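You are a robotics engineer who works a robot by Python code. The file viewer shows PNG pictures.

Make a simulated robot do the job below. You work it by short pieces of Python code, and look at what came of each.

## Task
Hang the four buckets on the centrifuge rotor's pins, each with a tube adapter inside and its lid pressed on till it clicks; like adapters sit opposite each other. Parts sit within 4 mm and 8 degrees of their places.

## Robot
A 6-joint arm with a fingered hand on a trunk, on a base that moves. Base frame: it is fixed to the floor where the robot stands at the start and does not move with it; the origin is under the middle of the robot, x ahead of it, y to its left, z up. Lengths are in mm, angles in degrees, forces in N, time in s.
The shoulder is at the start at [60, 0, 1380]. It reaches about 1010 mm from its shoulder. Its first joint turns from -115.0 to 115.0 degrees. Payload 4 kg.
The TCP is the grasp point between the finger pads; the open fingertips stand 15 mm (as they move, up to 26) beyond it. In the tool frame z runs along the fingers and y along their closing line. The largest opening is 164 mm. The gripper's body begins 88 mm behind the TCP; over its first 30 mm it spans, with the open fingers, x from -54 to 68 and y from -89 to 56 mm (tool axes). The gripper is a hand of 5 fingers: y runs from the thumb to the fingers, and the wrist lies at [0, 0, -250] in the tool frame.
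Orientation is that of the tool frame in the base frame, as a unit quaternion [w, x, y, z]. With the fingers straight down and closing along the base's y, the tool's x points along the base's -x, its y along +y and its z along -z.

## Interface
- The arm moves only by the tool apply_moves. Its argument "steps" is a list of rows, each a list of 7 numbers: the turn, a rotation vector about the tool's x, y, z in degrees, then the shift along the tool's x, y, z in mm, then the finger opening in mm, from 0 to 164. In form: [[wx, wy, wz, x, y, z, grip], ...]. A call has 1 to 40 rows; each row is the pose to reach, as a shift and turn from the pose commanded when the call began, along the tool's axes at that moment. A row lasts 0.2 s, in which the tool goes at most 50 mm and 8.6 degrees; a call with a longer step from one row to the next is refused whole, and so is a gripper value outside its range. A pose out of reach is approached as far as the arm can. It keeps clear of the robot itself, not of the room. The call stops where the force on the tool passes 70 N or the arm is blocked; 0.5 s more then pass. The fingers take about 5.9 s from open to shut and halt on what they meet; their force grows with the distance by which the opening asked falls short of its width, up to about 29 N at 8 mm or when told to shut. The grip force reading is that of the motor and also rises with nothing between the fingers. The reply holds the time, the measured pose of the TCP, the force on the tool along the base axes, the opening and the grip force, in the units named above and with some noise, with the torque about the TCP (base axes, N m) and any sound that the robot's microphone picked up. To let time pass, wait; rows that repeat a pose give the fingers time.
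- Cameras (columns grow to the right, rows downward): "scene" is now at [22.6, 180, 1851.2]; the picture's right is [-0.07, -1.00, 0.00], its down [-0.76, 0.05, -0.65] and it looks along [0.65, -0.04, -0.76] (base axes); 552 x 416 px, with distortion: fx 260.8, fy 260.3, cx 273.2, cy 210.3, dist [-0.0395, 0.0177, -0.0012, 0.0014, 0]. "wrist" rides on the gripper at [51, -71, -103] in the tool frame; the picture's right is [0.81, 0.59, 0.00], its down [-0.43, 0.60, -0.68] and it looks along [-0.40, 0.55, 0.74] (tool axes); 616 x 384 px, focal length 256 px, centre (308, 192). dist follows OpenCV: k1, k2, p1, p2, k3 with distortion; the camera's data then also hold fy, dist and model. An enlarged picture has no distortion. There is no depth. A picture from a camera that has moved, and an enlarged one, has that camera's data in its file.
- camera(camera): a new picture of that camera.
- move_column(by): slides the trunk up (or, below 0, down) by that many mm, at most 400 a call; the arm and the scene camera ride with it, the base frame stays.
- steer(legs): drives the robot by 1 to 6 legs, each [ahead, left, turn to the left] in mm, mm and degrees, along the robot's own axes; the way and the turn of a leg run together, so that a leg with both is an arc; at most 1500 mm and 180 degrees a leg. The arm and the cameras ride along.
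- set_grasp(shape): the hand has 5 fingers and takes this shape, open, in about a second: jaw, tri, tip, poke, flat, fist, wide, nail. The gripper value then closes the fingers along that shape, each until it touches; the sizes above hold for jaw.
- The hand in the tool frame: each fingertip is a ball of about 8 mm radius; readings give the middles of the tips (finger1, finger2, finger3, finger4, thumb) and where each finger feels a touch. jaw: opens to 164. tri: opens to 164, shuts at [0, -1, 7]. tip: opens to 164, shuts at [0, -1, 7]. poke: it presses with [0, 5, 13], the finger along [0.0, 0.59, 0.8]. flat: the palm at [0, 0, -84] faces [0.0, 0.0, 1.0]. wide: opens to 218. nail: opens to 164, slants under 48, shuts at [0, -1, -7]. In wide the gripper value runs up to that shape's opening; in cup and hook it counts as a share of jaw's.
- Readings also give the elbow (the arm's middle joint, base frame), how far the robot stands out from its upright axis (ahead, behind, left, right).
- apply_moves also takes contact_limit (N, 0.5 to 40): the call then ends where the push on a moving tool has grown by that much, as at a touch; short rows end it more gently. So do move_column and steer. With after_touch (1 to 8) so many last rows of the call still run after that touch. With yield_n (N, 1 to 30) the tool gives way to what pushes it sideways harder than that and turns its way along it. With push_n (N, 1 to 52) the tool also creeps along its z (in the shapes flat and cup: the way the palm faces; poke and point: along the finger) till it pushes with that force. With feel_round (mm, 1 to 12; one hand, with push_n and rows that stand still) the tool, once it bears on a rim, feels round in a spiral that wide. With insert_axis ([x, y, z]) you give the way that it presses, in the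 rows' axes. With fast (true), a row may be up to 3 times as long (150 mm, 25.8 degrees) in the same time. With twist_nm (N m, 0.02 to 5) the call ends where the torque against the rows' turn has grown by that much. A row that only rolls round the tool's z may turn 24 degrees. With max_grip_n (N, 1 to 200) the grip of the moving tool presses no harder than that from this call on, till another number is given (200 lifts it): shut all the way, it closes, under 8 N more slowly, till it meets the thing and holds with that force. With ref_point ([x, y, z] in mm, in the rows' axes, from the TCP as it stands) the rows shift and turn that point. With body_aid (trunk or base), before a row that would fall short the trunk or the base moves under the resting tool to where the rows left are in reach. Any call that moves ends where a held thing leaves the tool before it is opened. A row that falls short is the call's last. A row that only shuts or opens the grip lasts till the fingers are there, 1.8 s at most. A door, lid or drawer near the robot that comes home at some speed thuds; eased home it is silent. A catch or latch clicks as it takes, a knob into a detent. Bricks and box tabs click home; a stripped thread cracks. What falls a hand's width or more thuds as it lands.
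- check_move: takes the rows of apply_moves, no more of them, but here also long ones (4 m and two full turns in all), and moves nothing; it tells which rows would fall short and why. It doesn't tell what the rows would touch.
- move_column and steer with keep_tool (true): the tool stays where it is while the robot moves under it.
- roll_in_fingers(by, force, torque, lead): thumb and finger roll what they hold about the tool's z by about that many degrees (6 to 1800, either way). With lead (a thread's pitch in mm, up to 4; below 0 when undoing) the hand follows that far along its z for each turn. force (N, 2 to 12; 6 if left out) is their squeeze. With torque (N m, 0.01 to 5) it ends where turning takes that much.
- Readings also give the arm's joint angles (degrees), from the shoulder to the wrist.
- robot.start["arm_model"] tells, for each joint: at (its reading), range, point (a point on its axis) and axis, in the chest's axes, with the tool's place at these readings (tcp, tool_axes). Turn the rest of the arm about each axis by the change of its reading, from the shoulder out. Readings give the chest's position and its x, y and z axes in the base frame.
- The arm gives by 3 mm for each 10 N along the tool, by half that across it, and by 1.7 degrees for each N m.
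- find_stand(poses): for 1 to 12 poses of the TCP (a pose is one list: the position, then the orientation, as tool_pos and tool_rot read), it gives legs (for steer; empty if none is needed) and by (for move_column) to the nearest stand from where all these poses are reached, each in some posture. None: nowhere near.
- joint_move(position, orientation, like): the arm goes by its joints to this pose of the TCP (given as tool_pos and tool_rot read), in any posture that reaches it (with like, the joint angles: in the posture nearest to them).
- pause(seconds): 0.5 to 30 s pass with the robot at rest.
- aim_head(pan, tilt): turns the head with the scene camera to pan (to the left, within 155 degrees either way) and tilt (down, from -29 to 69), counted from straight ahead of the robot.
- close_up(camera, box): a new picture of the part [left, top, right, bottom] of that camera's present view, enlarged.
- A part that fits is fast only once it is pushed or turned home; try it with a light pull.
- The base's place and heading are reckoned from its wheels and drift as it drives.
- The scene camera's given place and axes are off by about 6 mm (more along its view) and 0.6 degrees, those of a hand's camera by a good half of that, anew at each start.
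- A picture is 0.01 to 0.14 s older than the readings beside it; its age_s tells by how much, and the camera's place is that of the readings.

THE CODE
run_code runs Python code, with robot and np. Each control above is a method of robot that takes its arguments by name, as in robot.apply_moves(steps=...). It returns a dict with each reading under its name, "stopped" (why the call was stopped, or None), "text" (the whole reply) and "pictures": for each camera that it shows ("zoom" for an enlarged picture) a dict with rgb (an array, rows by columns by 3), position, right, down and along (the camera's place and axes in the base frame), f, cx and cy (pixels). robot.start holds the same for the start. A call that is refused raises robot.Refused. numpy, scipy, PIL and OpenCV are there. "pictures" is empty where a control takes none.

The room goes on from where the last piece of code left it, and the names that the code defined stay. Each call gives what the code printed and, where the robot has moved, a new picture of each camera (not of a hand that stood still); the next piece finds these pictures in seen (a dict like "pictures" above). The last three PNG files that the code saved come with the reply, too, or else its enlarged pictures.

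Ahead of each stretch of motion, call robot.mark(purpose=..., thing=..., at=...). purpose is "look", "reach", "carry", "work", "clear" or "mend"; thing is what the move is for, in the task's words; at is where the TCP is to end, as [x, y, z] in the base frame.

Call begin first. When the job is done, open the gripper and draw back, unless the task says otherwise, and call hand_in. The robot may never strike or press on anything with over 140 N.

Request:
begin()

```text
The code runs in /workdir/runs/start0.
clock: 0.0
tool_pos: [420.1, -267.4, 1270.7]
tool_rot: [-0.001, 0.001, 1.0, -0.001]
wrist_force: [0.7, -0.3, 0.5]
moment: [0.01, -0.01, -0.04]
opening: 164.0
grip_force: 0.1
shape: jaw
fingertips: [[84.7, -28.0, 6.8], [52.8, 72.0, 7.6], [-53.7, 72.8, 6.4], [-85.4, -27.9, 7.1], [0.5, -89.7, 7.0]]
joint angles: [36.8, 9.2, 0.0, 115.8, 0.0, 54.9, -126.8]
elbow: [135.7, -56.1, 1724.6]
trunk travel left (down, up): [-908.0, 82.0]
robot x, y, heading: [1.7, -0.4, 0.3]
stands out: [517.0, 308.0, 308.0, 367.0]
chest position: [0.8, 0.2, 1379.4]
chest axes: [[1.0, 0.0, -0.0008], [0.0, 1.0, 0.0], [0.0008, 0.0, 1.0]]
head pan, tilt: [-3.8, 49.4]
at 0 s; pictures: scene, wrist
```

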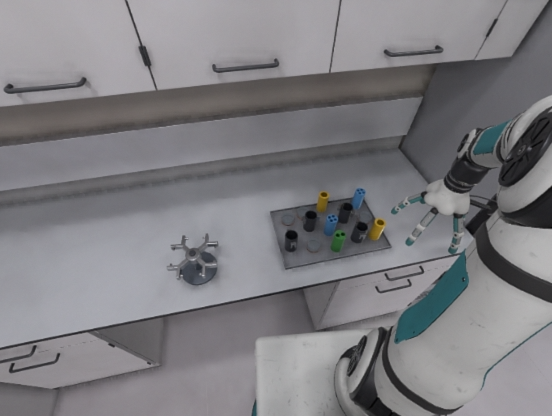

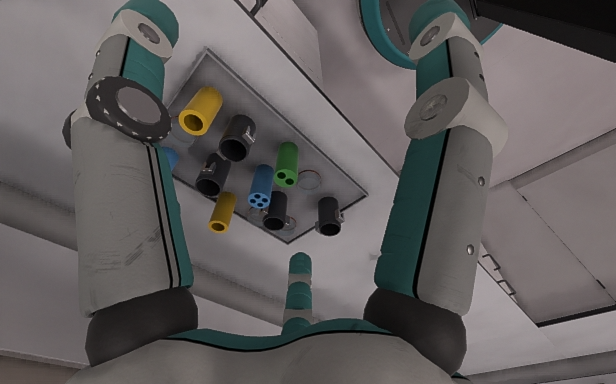

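```python
print({k:(v if k not in ('pictures',) else {c:{kk:vv for kk,vv in p.items() if kk!='rgb'} for c,p in v.items()}) for k,v in robot.start.items()})
from PIL import Image
z1=robot.close_up(camera='scene',box=[262,178,398,280])
z2=robot.close_up(camera='scene',box=[150,222,242,292])
z3=robot.close_up(camera='wrist',box=[150,60,380,260])
for z in (z1,z2,z3):
    print(z['text']); print({kk:(vv if kk!='rgb' else vv.shape) for kk,vv in z['pictures']['zoom'].items()})
```

```text
{'stopped': None, 'text': 'clock: 0.0\ntool_pos: [420.1, -267.4, 1270.7]\ntool_rot: [-0.001, 0.001, 1.0, -0.001]\nwrist_force: [0.7, -0.3, 0.5]\nmoment: [0.01, -0.01, -0.04]\nopening: 164.0\ngrip_force: 0.1\nshape: jaw\nfingertips: [[84.7, -28.0, 6.8], [52.8, 72.0, 7.6], [-53.7, 72.8, 6.4], [-85.4, -27.9, 7.1], [0.5, -89.7, 7.0]]\njoint angles: [36.8, 9.2, 0.0, 115.8, 0.0, 54.9, -126.8]\nelbow: [135.7, -56.1, 1724.6]\ntrunk travel left (down, up): [-908.0, 82.0]\nrobot x, y, heading: [1.7, -0.4, 0.3]\nstands out: [517.0, 308.0, 308.0, 367.0]\nchest position: [0.8, 0.2, 1379.4]\nchest axes: [[1.0, 0.0, -0.0008], [0.0, 1.0, 0.0], [0.0008, 0.0, 1.0]]\nhead pan, tilt: [-3.8, 49.4]', 'clock': 0.0, 'tool_pos': [420.1, -267.4, 1270.7], 'tool_rot': [-0.001, 0.001, 1.0, -0.001], 'wrist_force': [0.7, -0.3, 0.5], 'moment': [0.01, -0.01, -0.04], 'opening': 164.0, 'grip_force': 0.1, 'shape': 'jaw', 'fingertips': [[84.7, -28.0, 6.8], [52.8, 72.0, 7.6], [-53.7, 72.8, 6.4], [-85.4, -27.9, 7.1], [0.5, -89.7, 7.0]], 'joint angles': [36.8, 9.2, 0.0, 115.8, 0.0, 54.9, -126.8], 'elbow': [135.7, -56.1, 1724.6], 'trunk travel left (down, up)': [-908.0, 82.0], 'robot x, y, heading': [1.7, -0.4, 0.3], 'stands out': [517.0, 308.0, 308.0, 367.0], 'chest position': [0.8, 0.2, 1379.4], 'chest axes': [[1.0, 0.0, -0.0008],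 [0.0, 1.0, 0.0], [0.0008, 0.0, 1.0]], 'head pan, tilt': [-3.8, 49.4], 'pictures': {'scene': {'position': array([  22.6,  180. , 1851.2]), 'right': array([-6.680e-02, -9.978e-01,  1.000e-04]), 'down': array([-0.7583,  0.0507, -0.65  ]), 'along': array([ 0.6485, -0.0435, -0.76  ]), 'f': 260.8, 'cx': 273.2, 'cy': 210.3, 'fy': 260.3, 'dist': array([-0.0395,  0.0177, -0.0012,  0.0014,  0.    ]), 'model': 'radial', 'age_s': 0.049}, 'wrist': {'position': array([ 368.9, -340.1, 1374.7]), 'right': array([-8.090e-01,  5.879e-01,  4.000e-04]), 'down': array([0.4332, 0.5955, 0.6765]), 'along': array([ 0.3975,  0.5475, -0.7364]), 'f': 256.5, 'cx': 308.0, 'cy': 192.0, 'age_s': 0.034}}, 'arm_model': {'at': [36.78, 9.24, 0.0, 115.85, -0.02, 54.91, -126.77], 'range': [[-112.0, 112.0], [-18.0, 155.0], [0.0, 0.0], [2.0, 147.0], [-164.0, 164.0], [-81.0, 81.0], [-172.0, 172.0]], 'point': [[59.0, 0.0, -99.6], [58.9, 0.0, 0.4], [72.4, -10.2, 104.8], [134.8, -56.9, 342.4], [237.5, -133.7, 300.0], [417.8, -268.4, 142.1], [417.9, -268.4, 72.1]], 'axis': [[0.0008, 0.0, -1.0], [0.5987, 0.8009, 0.0005], [0.0, 0.0, 0.0], [0.5987, 0.8009, 0.0005], [0.6558, -0.4899, -0.5743], [0.5986, 0.801, 0.0002], [0.0007, -0.0002, -1.0]], 'slides': [False, False, False, False, False, False, False], 'tcp': [418.0, -268.5, -107.9], 'tool_axes': [[-1.0, 0.0001, -0.0007], [0.0001, 1.0, -0.0002], [0.0007, -0.0002, -1.0]]}}
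4.02 times; it has an f, cx and cy of its own
{'position': array([  22.6,  180. , 1851.2]), 'right': array([-6.680e-02, -9.978e-01,  1.000e-04]), 'down': array([-0.7583,  0.0507, -0.65  ]), 'along': array([ 0.6485, -0.0435, -0.76  ]), 'f': 1049.5, 'cx': 45.2, 'cy': 131.9, 'age_s': 0.049, 'rgb': (417, 552, 3)}
5.85 times; it has an f, cx and cy of its own
{'position': array([  22.6,  180. , 1851.2]), 'right': array([-6.680e-02, -9.978e-01,  1.000e-04]), 'down': array([-0.7583,  0.0507, -0.65  ]), 'along': array([ 0.6485, -0.0435, -0.76  ]), 'f': 1526.6, 'cx': 732.8, 'cy': -68.9, 'age_s': 0.049, 'rgb': (417, 552, 3)}
1.92 times; it has an f, cx and cy of its own
{'position': array([ 368.9, -340.1, 1374.7]), 'right': array([-8.090e-01,  5.879e-01,  4.000e-04]), 'down': array([0.4332, 0.5955, 0.6765]), 'along': array([ 0.3975,  0.5475, -0.7364]), 'f': 492.6, 'cx': 390.6, 'cy': 253.4, 'age_s': 0.034, 'rgb': (384, 616, 3)}
at 0 s; pictures: 002_zoom.png, 003_zoom.png, 004_zoom.png
```

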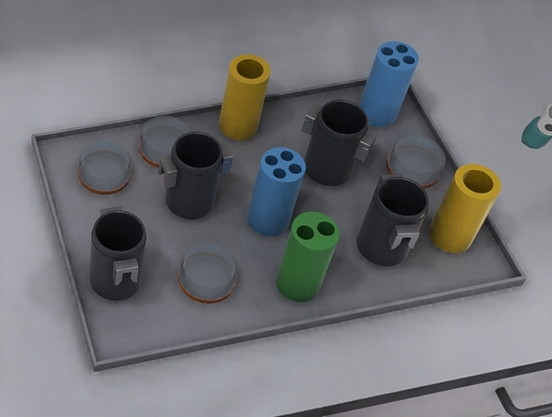

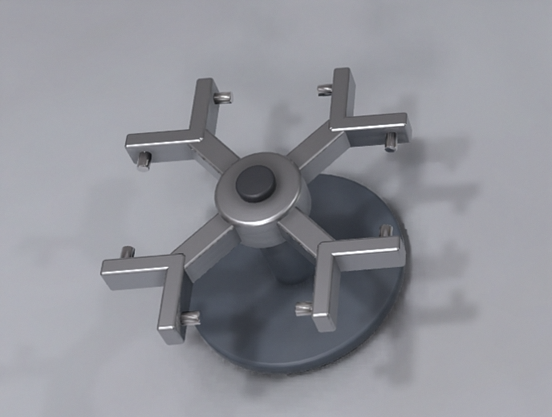

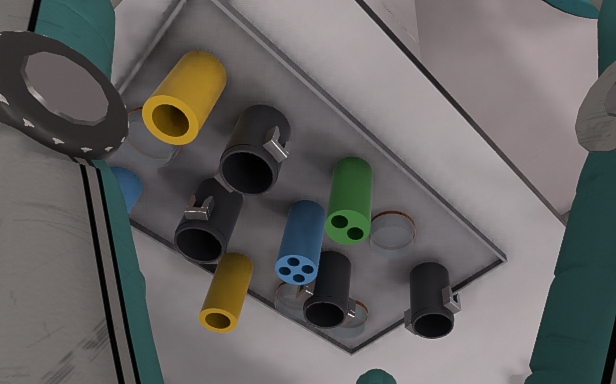

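```python
import cv2, os
def zoom(cam,box):
    z=robot.close_up(camera=cam,box=box); return z['pictures']['zoom']
def save(p,name,scale=1):
    im=Image.fromarray(p['rgb'] if isinstance(p,dict) else p)
    if scale!=1: im=im.resize((int(im.width*scale),int(im.height*scale)),Image.LANCZOS)
    im.save(name)
def ray(p,u,v):
    x=(u-p['cx'])/p['f']; y=(v-p['cy'])/p.get('fy',p['f'])
    if 'dist' in p:
        K=np.array([[p['f'],0,p['cx']],[0,p['fy'],p['cy']],[0,0,1.]])
        x,y=cv2.undistortPoints(np.array([[[u,v]]],float),K,np.array(p['dist']))[0,0]
    d=np.array(p['along'])+x*np.array(p['right'])+y*np.array(p['down'])
    return np.array(p['position'],float),d/np.linalg.norm(d)
def onz(p,u,v,z):
    o,d=ray(p,u,v); return o+d*(z-o[2])/d[2]
def proj(p,P):
    P=np.atleast_2d(P)-p['position']
    z=P@p['along']; x=P@p['right']/z; y=P@p['down']/z
    if 'dist' in p:
        k1,k2,p1,p2,k3=p['dist']; r2=x*x+y*y; k=1+k1*r2+k2*r2*r2+k3*r2**3
        x,y=x*k+2*p1*x*y+p2*(r2+2*x*x), y*k+p1*(r2+2*y*y)+2*p2*x*y
    return np.c_[p['cx']+p['f']*x,p['cy']+p.get('fy',p['f'])*y]
def tri(obs):
    A=np.zeros((3,3));b=np.zeros(3);rs=[]
    for p,u,v in obs:
        o,d=ray(p,u,v);M=np.eye(3)-np.outer(d,d);A+=M;b+=M@o;rs.append((o,M))
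    X=np.linalg.solve(A,b)
    return X,[float(np.linalg.norm(M@(X-o))) for o,M in rs]
np.set_printoptions(precision=2,suppress=True,linewidth=160)
S1=z1['pictures']['zoom'];S2=z2['pictures']['zoom'];W1=z3['pictures']['zoom']
Sa=zoom('scene',[268,195,340,270]); Sb=zoom('scene',[310,180,392,256]); Wa=zoom('wrist',[165,80,360,245])
save(Sa,'a.png',2);save(Sb,'b.png',2);save(Wa,'c.png',2)
for p in (Sa,Sb,Wa): print(p['f'],p['rgb'].shape)
for n,a,b in [('Y2',(477,181),(170,120)),('G',(315,231),(347,227)),('B1',(282,164),(297,269)),('Y1',(248,69),(218,320)),('K1',(119,231),(432,323)),('K2',(197,151),(326,313)),('K3',(342,118),(198,245)),('K4',(401,197),(248,171)),('c1',(96,367),(506,258)),('c2',(33,136),(353,352))]:
    print(n,tri([(S1,*a),(W1,*b)]))
```

```text
1442.8 (417, 552, 3)
1419.5 (417, 552, 3)
597.1 (384, 616, 3)
Y2 (array([ 626.45, -291.75, 1021.34]), [8.80524956265582, 8.805249562655625])
G (array([ 585.32, -120.46, 1013.32]), [6.8636228817309926, 6.863622881731149])
B1 (array([ 667.78, -105.55, 1011.49]), [9.357940542344133, 9.357940542343977])
Y1 (array([ 805.84,  -96.32, 1007.1 ]), [10.324101598416846, 10.324101598417021])
K1 (array([608.48,  66.84, 996.64]), [7.760214092360031, 7.760214092359928])
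K2 (array([700.03, -24.5 , 999.55]), [9.526520804275153, 9.52652080427511])
K3 (array([ 733.17, -185.27, 1002.34]), [9.233484777386005, 9.233484777386403])
K4 (array([ 621.92, -217.6 , 1006.94]), [9.184549062096382, 9.18454906209661])
c1 (array([507.11,  96.19, 917.09]), [5.284658929986693, 5.284658929986832])
c2 (array([800.99, 141.88, 915.59]), [11.153668961131046, 11.153668961131196])
at 0 s; pictures: a.png, b.png, c.png
```

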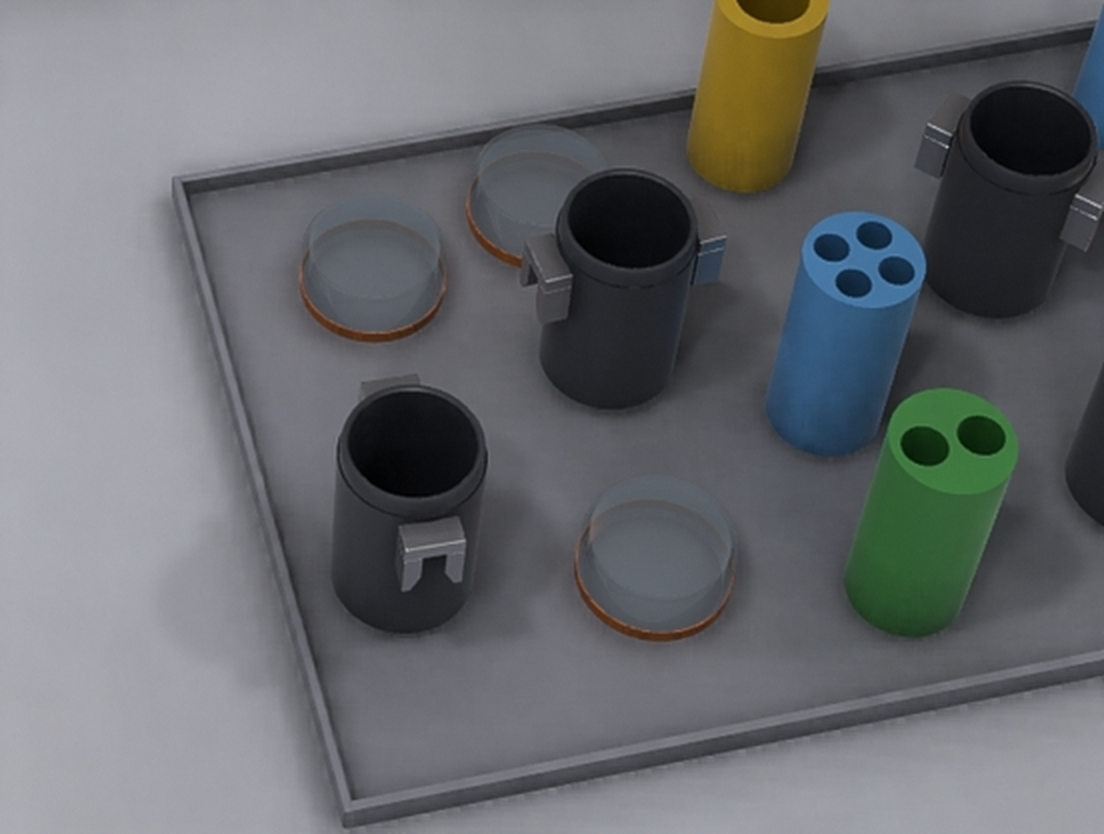

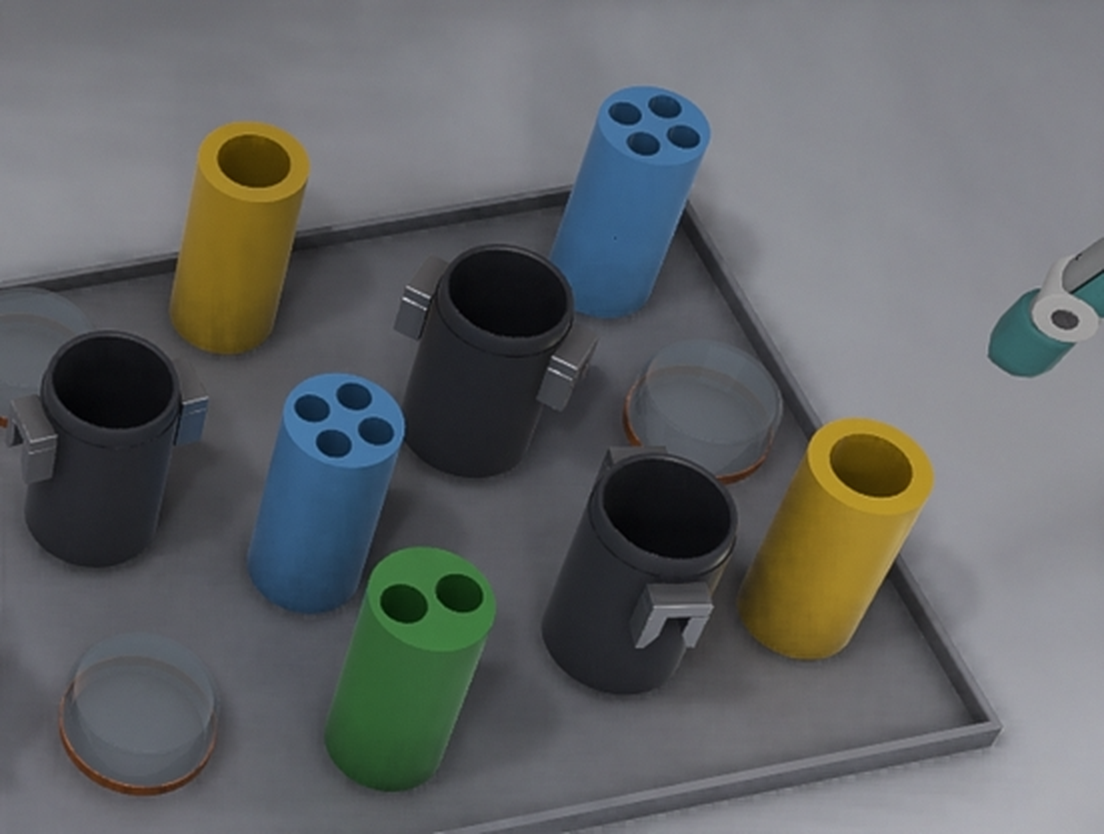

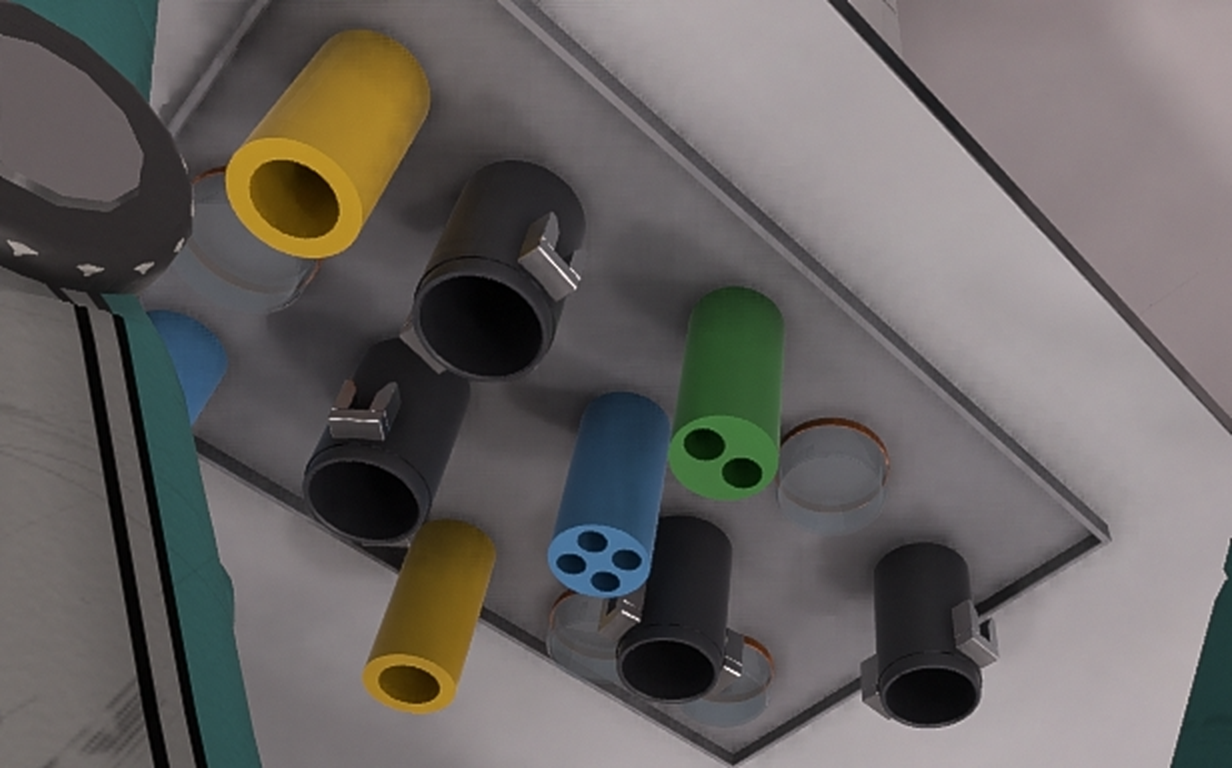

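```python
S0=robot.start['pictures']['scene'];W0=robot.start['pictures']['wrist']
Sh=zoom('scene',[385,165,505,260]); save(Sh,'a.png',2)
save(S2,'b.png',2); save(S0,'c.png',2)
print('rotor base',onz(S2,293,271,920))
for z in (1000,1020,1040,1060): print('hub',onz(S2,257,188,z))
for uv in [(0,347),(160,316),(304,287),(455,256),(0,206),(200,176),(398,149)]: print(uv,onz(S0,*uv,905))
for z in (1400,1450,1500,1550): print(onz(S0,155,90,z),onz(S0,330,73,z))
q=[0,0,1,0]
print(robot.find_stand(poses=[[810,-96,1000]+q,[790,-270,1000]+q,[790,-270,1130]+q,[600,560,1050]+q,[600,560,1150]+q,[790,-20,920]+q])['text'])
```

```text
rotor base [536.09 442.71 920.  ]
hub [ 552.96  450.24 1000.  ]
hub [ 540.5   443.89 1020.  ]
hub [ 528.04  437.54 1040.  ]
hub [ 515.58  431.19 1060.  ]
(0, 347) [ 287.29 1080.36  905.  ]
(160, 316) [358.74 564.05 905.  ]
(304, 287) [436.    34.27 905.  ]
(455, 256) [ 525.57 -618.55  905.  ]
(0, 206) [ 946.25 1478.65  905.  ]
(200, 176) [1100.02  504.46  905.  ]
(398, 149) [1265.82 -657.77  905.  ]
[1046.52  568.06 1400.  ] [1152.56 -135.2  1400.  ]
[ 933.05  525.06 1450.  ] [1027.34 -100.28 1450.  ]
[ 819.59  482.06 1500.  ] [ 902.12  -65.35 1500.  ]
[ 706.12  439.05 1550.  ] [ 776.91  -30.42 1550.  ]
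legs: [[375.0, 225.0, 0.0]]
by: 0.0
at 0 s; pictures: scene, wrist, a.png, b.png, c.png
```

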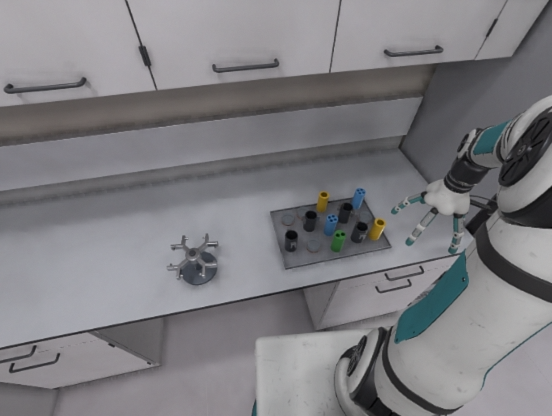

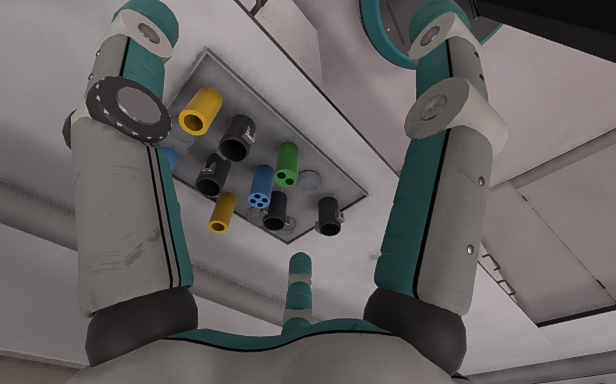

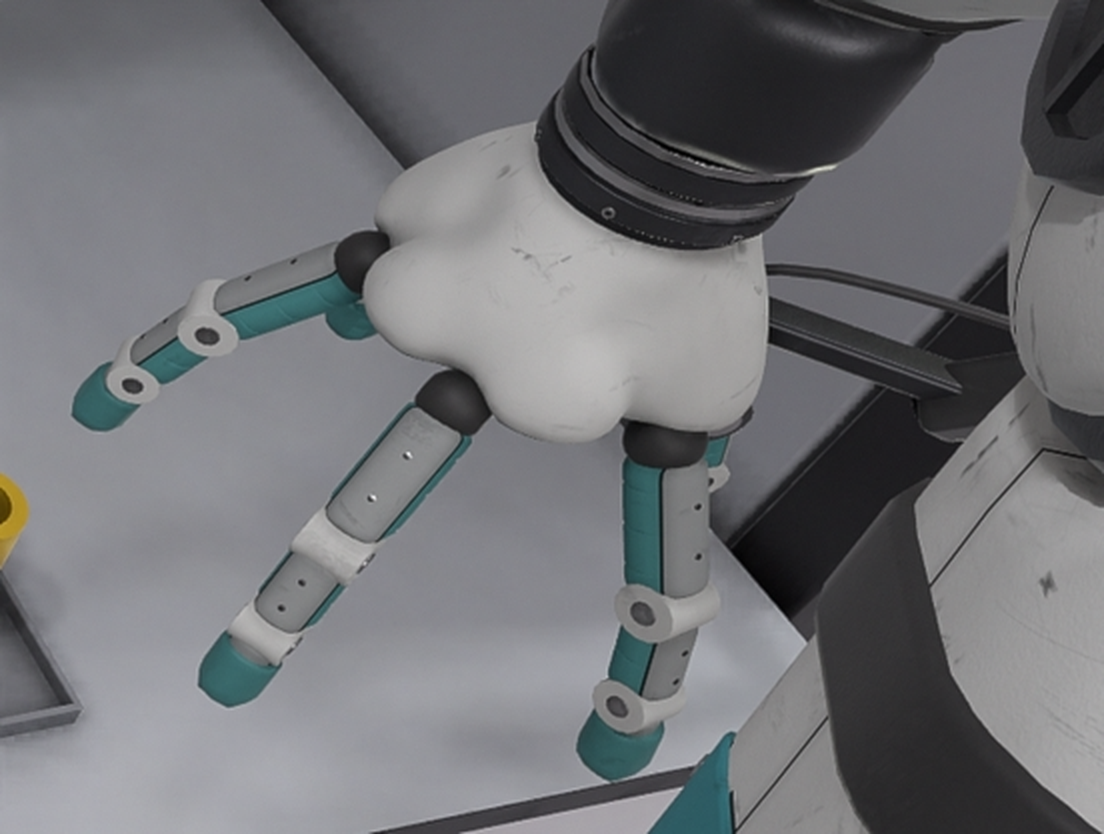

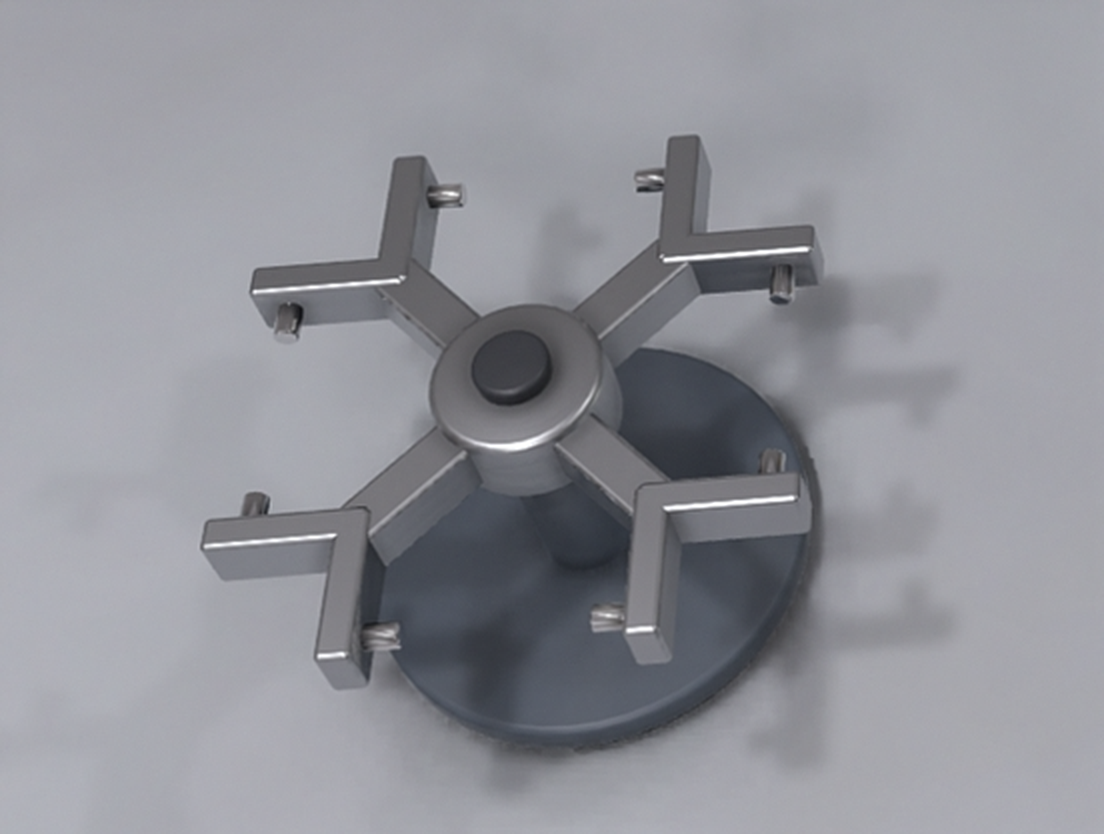

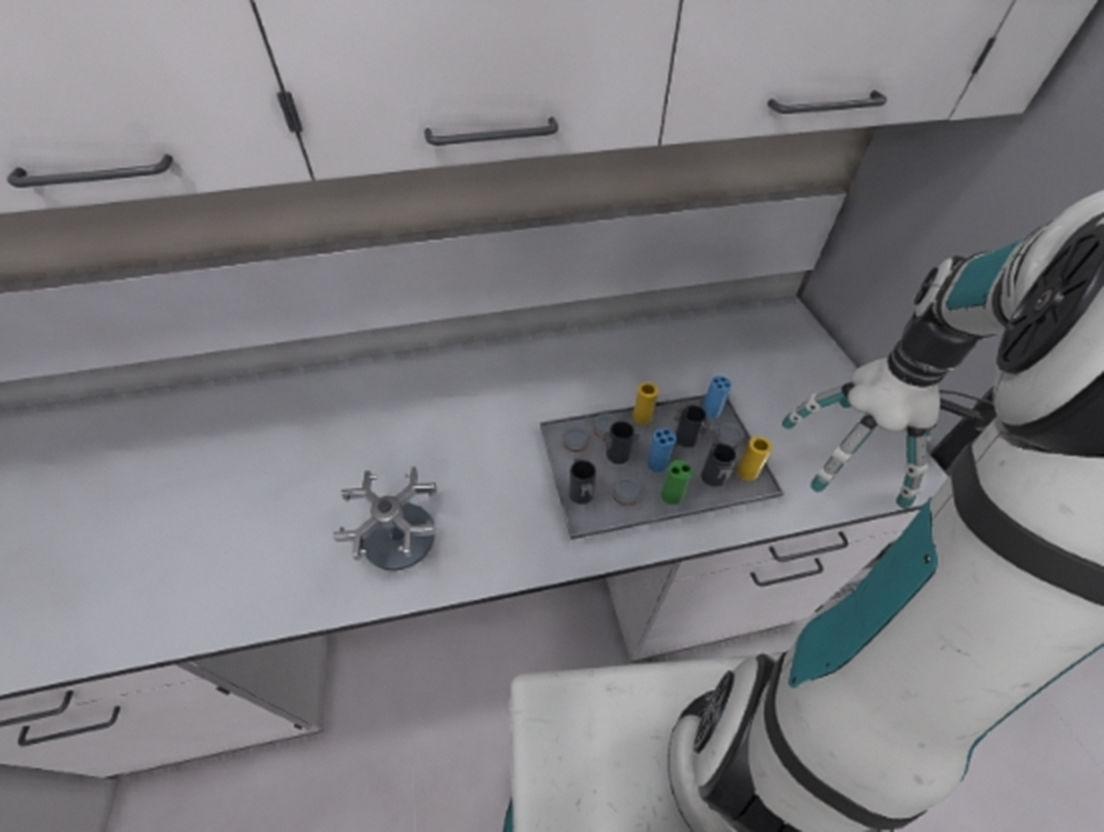

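```python
from scipy.spatial.transform import Rotation as Rot
from scipy.optimize import least_squares
from scipy import ndimage as ndi
import pickle,time
r=robot.camera(camera='wrist'); print(r.keys(), r['text'], {k:v for k,v in r['pictures']['wrist'].items() if k!='rgb'})
for n,uv,z in [('B2',(397,55),1010),('L1',(104,174),910),('L2',(165,147),910),('L3',(207,277),910),('L4',(414,167),910),('Y2',(477,181),1010),('G',(315,231),1010),('B1',(282,164),1010),('Y1',(248,69),1010)]:
    print(n,onz(S1,*uv,z))
def zoom_px(cam,u,v,h):
    W,H=(552,416) if cam=='scene' else (616,384)
    w=h*W/H
    l=int(round(np.clip(u-w/2,0,W-w)));t=int(round(np.clip(v-h/2,0,H-h)))
    return zoom(cam,[l,t,int(l+w),int(t+h)])
def full_px(p,P0,u,v):
    o,d=ray(p,u,v); return proj(P0,o+500*d)[0]
Wb=zoom_px('wrist',*full_px(W1,W0,205,130),96)
Wc=zoom_px('wrist',*full_px(W1,W0,290,265),90)
Wd=zoom_px('wrist',*full_px(W1,W0,410,280),80)
save(Wb,'a.png',2);save(Wc,'b.png',2);save(Wd,'c.png',2)
```

```text
dict_keys(['stopped', 'text', 'taken', 'pictures']) taken {'position': array([ 368.9, -340.1, 1374.7]), 'right': array([-0.81,  0.59,  0.  ]), 'down': array([0.43, 0.6 , 0.68]), 'along': array([ 0.4 ,  0.55, -0.74]), 'f': 256.5, 'cx': 308.0, 'cy': 192.0, 'age_s': 0.034}
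B2 [ 827.58 -270.73 1010.  ]
L1 [758.18  63.41 910.  ]
L2 [793.29 -11.67 910.  ]
L3 [613.29 -30.78 910.  ]
L4 [ 744.62 -292.51  910.  ]
Y2 [ 645.8 -300.7 1010. ]
G [ 595.85 -122.36 1010.  ]
B1 [ 680.83 -108.09 1010.  ]
Y1 [ 817.15  -99.24 1010.  ]
at 0 s; pictures: a.png, b.png, c.png
```

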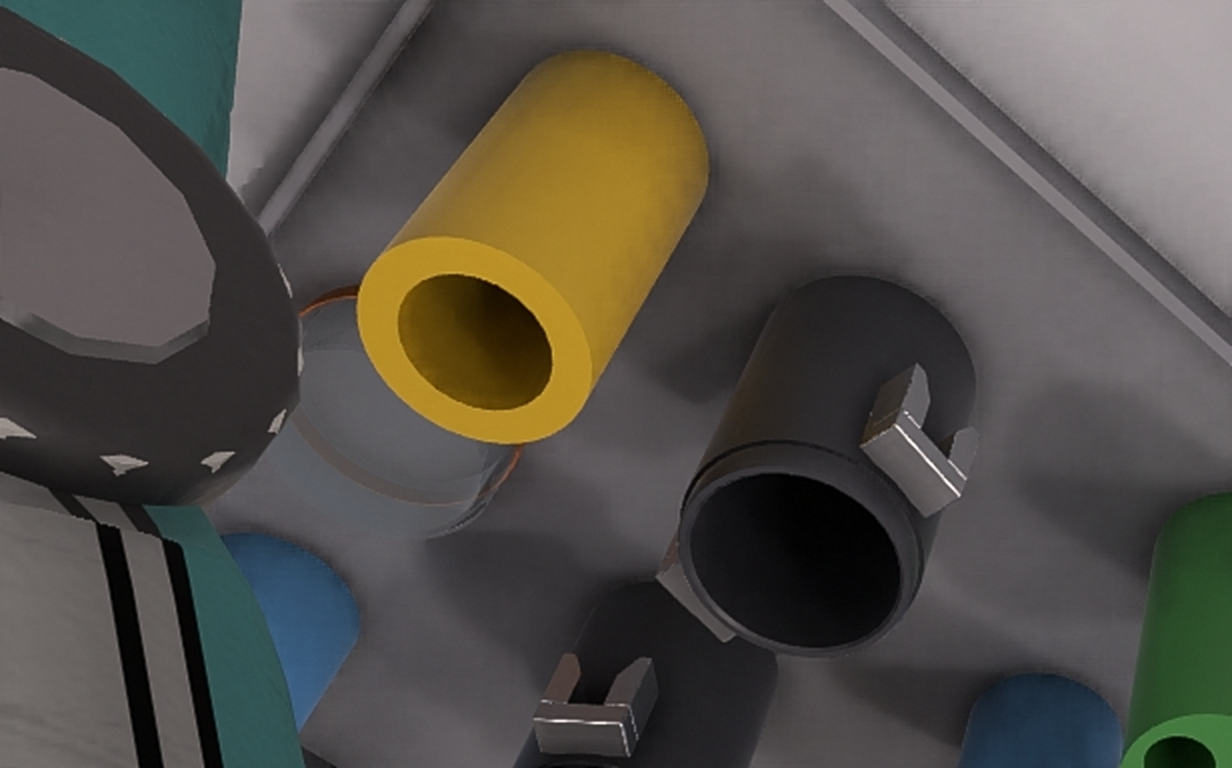

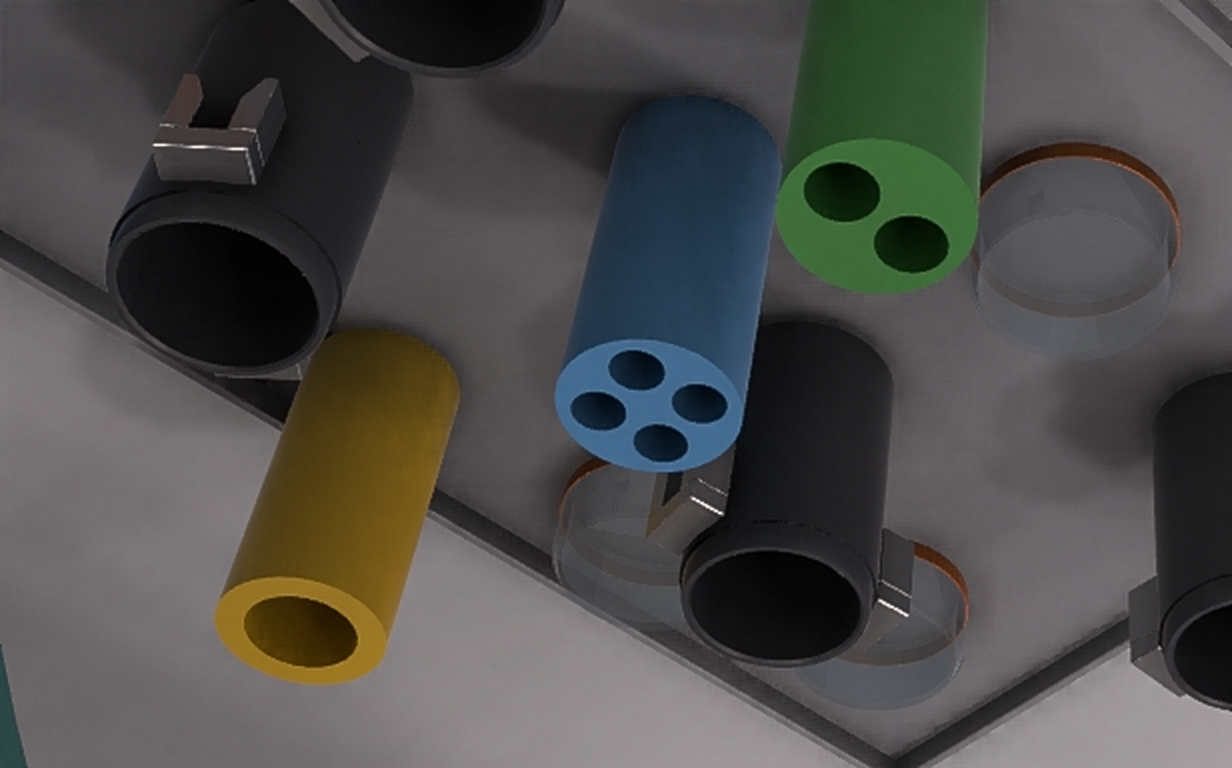

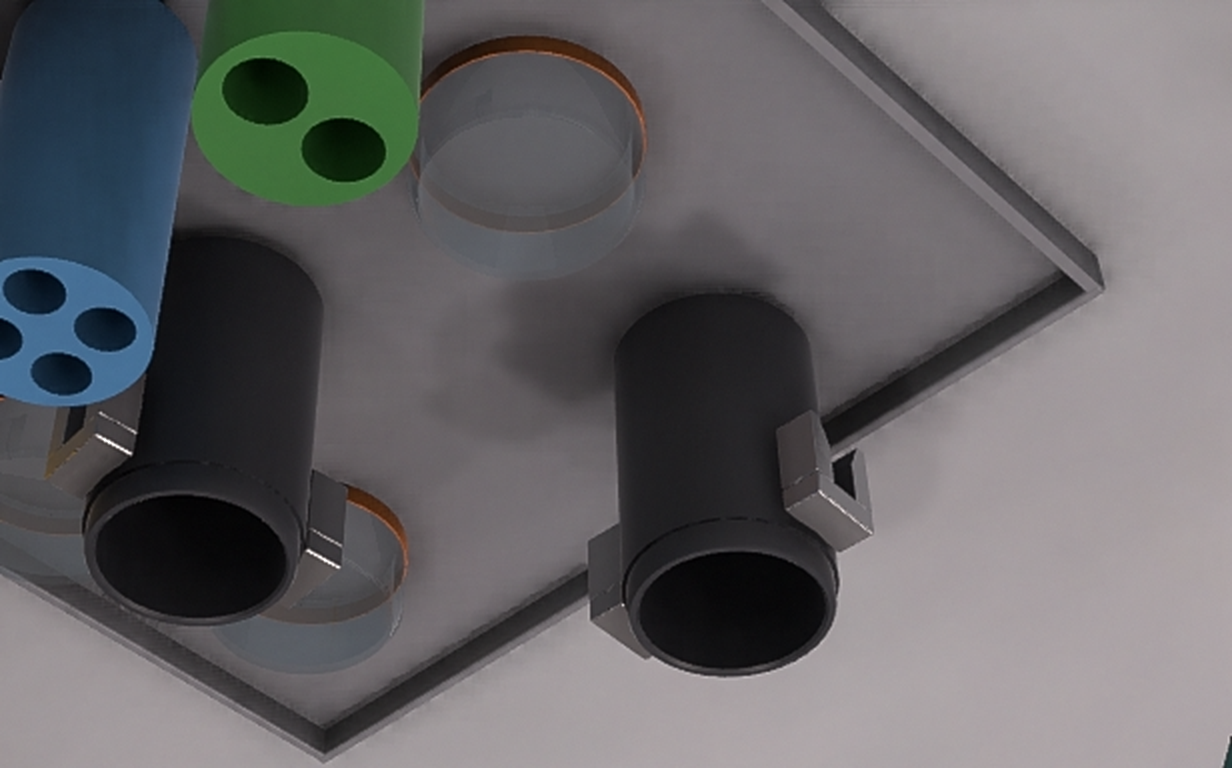

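```python
def circ(c,r,n=72,a0=0,a1=360):
    a=np.radians(np.linspace(a0,a1,n,endpoint=False)); return np.array(c)+r*np.c_[np.cos(a),np.sin(a),0*a]
def chan(p,ch):
    im=p['rgb'].astype(float)
    if ch=='g': return im.mean(2)
    if ch=='or': return im[...,0]-im[...,2]
    if ch=='bl': return im[...,2]-im[...,0]
    if ch=='sat': return im.max(2)-im.min(2)
def onz_many(p,uv,z):
    d=p['along']+((uv[:,0]-p['cx'])/p['f'])[:,None]*p['right']+((uv[:,1]-p['cy'])/p['f'])[:,None]*p['down']
    return p['position']+d*((z-p['position'][2])/d[:,2])[:,None]
def fitcirc(p,c,r,pol=1,ch='g',ws=(3,1.5,0.8),fixr=False,a0=0,a1=360,n=90,sig=0.8,thr=0.3):
    """horizontal circle at z=c[2]; pol=+1: brighter outside. returns c,r,edge px,rms"""
    g=ndi.gaussian_filter(chan(p,ch),sig); c=np.array(c,float); H,W=g.shape
    for w in ws:
        ts=np.linspace(-w,w,61)
        UV=np.stack([proj(p,circ(c,r+t,n,a0,a1)) for t in ts],1)
        ok=(UV[...,0].min(1)>1)&(UV[...,0].max(1)<W-2)&(UV[...,1].min(1)>1)&(UV[...,1].max(1)<H-2)
        V=ndi.map_coordinates(g,[UV[...,1]-0.5,UV[...,0]-0.5],order=3,mode='nearest')
        D=pol*np.gradient(V,axis=1)/np.maximum(np.linalg.norm(np.gradient(UV,axis=1),axis=2),1e-6)
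        k=D[:,2:-2].argmax(1)+2; s=D[np.arange(n),k]
        ok&=(k>2)&(k<58)
        if ok.sum()<8: return None
        ok&=s>thr*np.percentile(s[ok],70)
        uv=UV[np.arange(n),k][ok]; P=onz_many(p,uv,c[2])
        fun=lambda x: np.hypot(P[:,0]-x[0],P[:,1]-x[1])-(r if fixr else x[2])
        sol=least_squares(fun,[c[0],c[1],r],loss='cauchy',f_scale=max(0.15,w*0.2))
        c[:2]=sol.x[:2]
        if not fixr: r=sol.x[2]
        res=sol.fun
    good=np.abs(res)<max(0.25,3*1.48*np.median(np.abs(res)))
    return dict(c=c,r=r,uv=uv[good],rms=float(res[good].std()),n=int(good.sum()))
def draw(p,items,scale=2):
    im=cv2.resize(p['rgb'],None,fx=scale,fy=scale,interpolation=cv2.INTER_CUBIC)
    for uv,col in items:
        for u,v in uv:
            if abs(u)<5000 and abs(v)<5000: cv2.circle(im,(int(round((u*scale-0.5)*16)),int(round((v*scale-0.5)*16))),14,col,-1,cv2.LINE_AA,4)
    return im
OBS=[]  # (view id, picture, feature name, uv)
def feat(view,p,name,u,v,z,r,**k):
    f=fitcirc(p,onz(p,u/2,v/2,z),r,**k)
    print(view,name,f['c'],round(f['r'],2),round(f['rms'],2),f['n'])
    OBS.append((view,p,name,f['uv'])); return f
def show(p,name,extra=[]):
    save(draw(p,[(o[3],(255,0,0)) for o in OBS if o[1] is p]+extra),name)
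zA,zK=1010,997
for a in [('Y1',254,160,zA,15),('Y2',871,465,zA,15),('Ga',403,604,zA,8.5),('Gb',458,593,zA,8.5),('B1a',311,408,zA,6.5),('B1b',353,396,zA,6.5),('B1c',376,431,zA,6.5),('B1d',333,443,zA,6.5),('B2a',624,112,zA,6.5),('B2b',664,105,zA,6.5),('B2c',683,136,zA,6.5),('B2d',643,144,zA,6.5),('K2',112,382,zK,23.5),('K3',508,293,zK,23.5),('K4',667,508,zK,23.5)]: feat('s0',Sb,*a)
feat('s0',Sa,'K1',413,443,zK,23.5)
for a in [('Y2',475,341,zA,15),('K4',795,560,zK,23.5)]: feat('w0',Wb,*a)
for a in [('Y1',300,631,zA,15),('Ga',911,243,zA,8.5),('Gb',841,191,zA,8.5),('B1a',660,442,zA,6.5),('B1b',598,410,zA,6.5),('B1c',636,369,zA,6.5),('B1d',699,402,zA,6.5),('K3',217,294,zK,23.5),('K2',776,605,zK,23.5)]: feat('w0',Wc,*a)
feat('w0',Wd,'K1',730,609,zK,23.5)
show(Sb,'a.png');show(Wc,'b.png')
```

```text
s0 Y1 [ 817.05 -101.4  1010.  ] 15.02 0.11 90
s0 Y2 [ 645.15 -301.51 1010.  ] 15.03 0.09 90
s0 Ga [ 594.62 -112.55 1010.  ] 8.49 0.07 90
s0 Gb [ 597.87 -133.6  1010.  ] 8.48 0.05 90
s0 B1a [ 686.23  -98.24 1010.  ] 6.66 0.06 90
s0 B1b [ 691.   -115.47 1010.  ] 6.67 0.04 90
s0 B1c [ 673.71 -120.09 1010.  ] 6.69 0.05 90
s0 B1d [ 668.89 -102.88 1010.  ] 6.67 0.04 90
s0 B2a [ 833.93 -261.27 1010.  ] 6.7 0.07 90
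s0 B2b [ 836.78 -278.96 1010.  ] 6.73 0.06 90
s0 B2c [ 819.01 -281.58 1010.  ] 6.71 0.07 90
s0 B2d [ 816.13 -263.9  1010.  ] 6.73 0.08 90
s0 K2 [714.75 -27.75 997.  ] 23.34 0.08 87
s0 K3 [ 749.94 -192.95  997.  ] 23.37 0.09 88
s0 K4 [ 639.94 -225.66  997.  ] 23.4 0.12 87
s0 K1 [618.43  66.43 997.  ] 24.87 0.17 59
w0 Y2 [ 623.9  -290.53 1010.  ] 14.31 0.05 90
w0 K4 [ 619.84 -214.95  997.  ] 22.41 0.07 83
w0 Y1 [ 788.19 -100.55 1010.  ] 14.25 0.08 90
w0 Ga [ 578.09 -110.16 1010.  ] 8.12 0.04 90
w0 Gb [ 580.92 -130.27 1010.  ] 8.13 0.04 90
w0 B1a [ 664.94  -96.93 1010.  ] 6.35 0.05 90
w0 B1b [ 669.3  -113.37 1010.  ] 6.37 0.05 90
w0 B1c [ 652.89 -117.75 1010.  ] 6.36 0.05 90
w0 B1d [ 648.53 -101.27 1010.  ] 6.38 0.05 90
w0 K3 [ 724.83 -183.84  997.  ] 22.34 0.1 83
w0 K2 [693.29 -25.1  997.  ] 22.29 0.15 89
w0 K1 [602.    67.99 997.  ] 23.81 0.26 73
at 0 s; pictures: a.png, b.png
```

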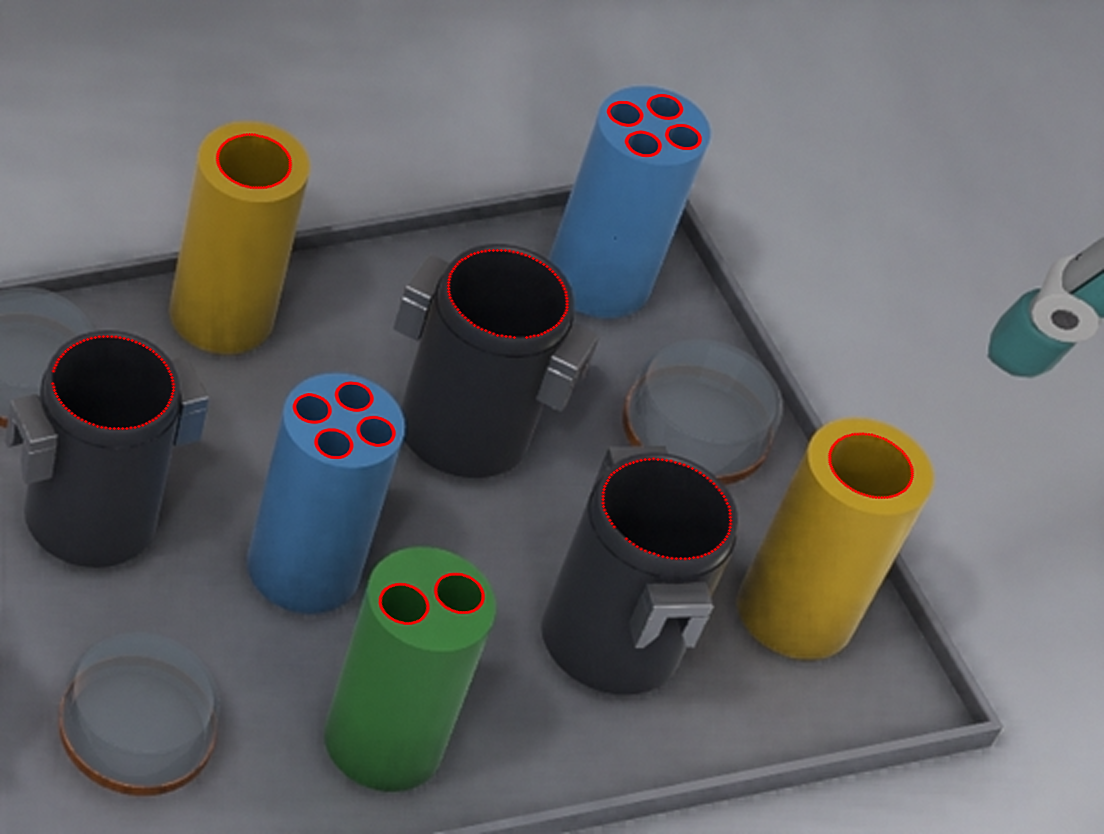

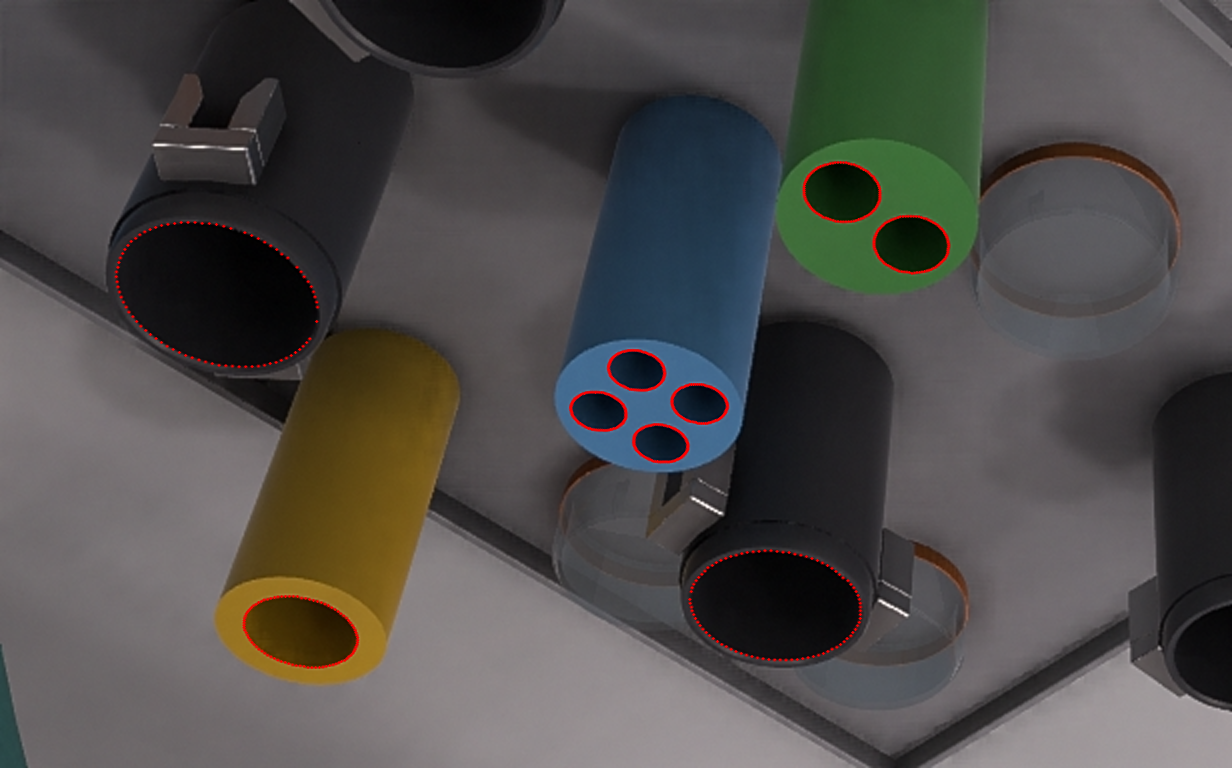

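```python
OBS=[o for o in OBS if o[2]!='K1']
feat('s0',Sa,'K1',413,443,zK,23.3,ws=(1.2,0.8)); feat('w0',Wd,'K1',730,609,zK,22.3,ws=(1.2,0.8))
def Rq(q): return Rot.from_quat([q[1],q[2],q[3],q[0]]).as_matrix()
st=robot.start
tips0=np.array([[85.6,-27.8,7],[52.9,72.8,7],[-52.9,72.8,7],[-85.6,-27.8,7],[0,-90,7]])
T=np.array([419.6,-268.4,1271.3])+tips0@np.diag([-1,1,-1])
def ball(p,c,r,n=40):
    d=c-p['position'];d/=np.linalg.norm(d);a=np.cross(d,[0.1,0.2,1]);a/=np.linalg.norm(a);b=np.cross(d,a);t=np.linspace(0,2*np.pi,n)
    return proj(p,c+r*(np.outer(np.cos(t),a)+np.outer(np.sin(t),b)))
save(draw(Sh,[(ball(Sh,t,8),(255,0,0)) for t in T]),'a.png')
save(draw(W0,[(ball(W0,t,8),(255,0,0)) for t in T]),'b.png')
def corr(p,x):
    """x: 3 shift (camera axes), 3 rot deg (camera axes), focal scale"""
    R=np.c_[p['right'],p['down'],p['along']]; U,_,Vt=np.linalg.svd(R); R=U@Vt
    R2=R@Rot.from_rotvec(np.radians(x[3:6])).as_matrix()
    q=dict(p); q['position']=p['position']+R@x[:3]; q['right'],q['down'],q['along']=R2.T; 
    if len(x)>6: q['f']=p['f']*(1+x[6]/100)
    return q
names=sorted({o[2] for o in OBS})
def ba0():
    x0=[0]*12+[1000,987,15,8.5,6.7,23.4]
    for n in names:
        o=[o for o in OBS if o[2]==n][0]; x0+=list(onz_many(o[1],o[3],1000).mean(0)[:2])
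    def fun(x):
        res=[x[:6]/[6,6,15,.6,.6,.6],x[6:12]/[3,3,6,.35,.35,.35]]
        for v,p,n,uv in OBS:
            q=corr(p,x[:6] if v[0]=='s' else x[6:12]); i=names.index(n)
            P=onz_many(q,uv[::4],x[13] if n[0]=='K' else x[12])
            res.append((np.hypot(*(P[:,:2]-x[18+2*i:20+2*i]).T)-x[14+'YGBK'.index(n[0])])/0.3)
        return np.concatenate(res)
    s=least_squares(fun,x0); C=np.linalg.inv(s.jac.T@s.jac)
    print(s.x[:18],np.sqrt(np.diag(C))[:18],s.fun[12:].std()*.3)
    for i,n in enumerate(names): print(n,s.x[18+2*i:20+2*i])
    return s.x
xx=ba0()
```

```text
s0 K1 [616.75  66.64 997.  ] 23.35 0.09 87
w0 K1 [601.02  66.5  997.  ] 22.32 0.14 86
[   0.38    1.71   18.06   -0.66   -0.04    0.41    0.17    0.56   -2.43   -0.09   -0.06   -0.2  1004.25  995.46   14.63    8.3     6.51   22.64] [5.58 3.4  9.63 0.08 0.21 0.22 2.89 2.85 5.26 0.08 0.2  0.21 6.   6.09 0.19 0.11 0.09 0.29] 0.08696690795111782
B1a [672.02 -91.62]
B1b [ 676.51 -108.44]
B1c [ 659.69 -112.97]
B1d [655.16 -96.13]
B2a [ 813.41 -250.57]
B2b [ 815.97 -267.78]
B2c [ 798.77 -270.35]
B2d [ 796.16 -253.14]
Ga [ 582.91 -105.5 ]
Gb [ 585.86 -126.07]
K1 [603.23  70.46]
K2 [697.11 -21.74]
K3 [ 729.46 -182.33]
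K4 [ 623.02 -214.09]
Y1 [798.77 -94.82]
Y2 [ 630.33 -289.94]
at 0 s; pictures: a.png, b.png
```

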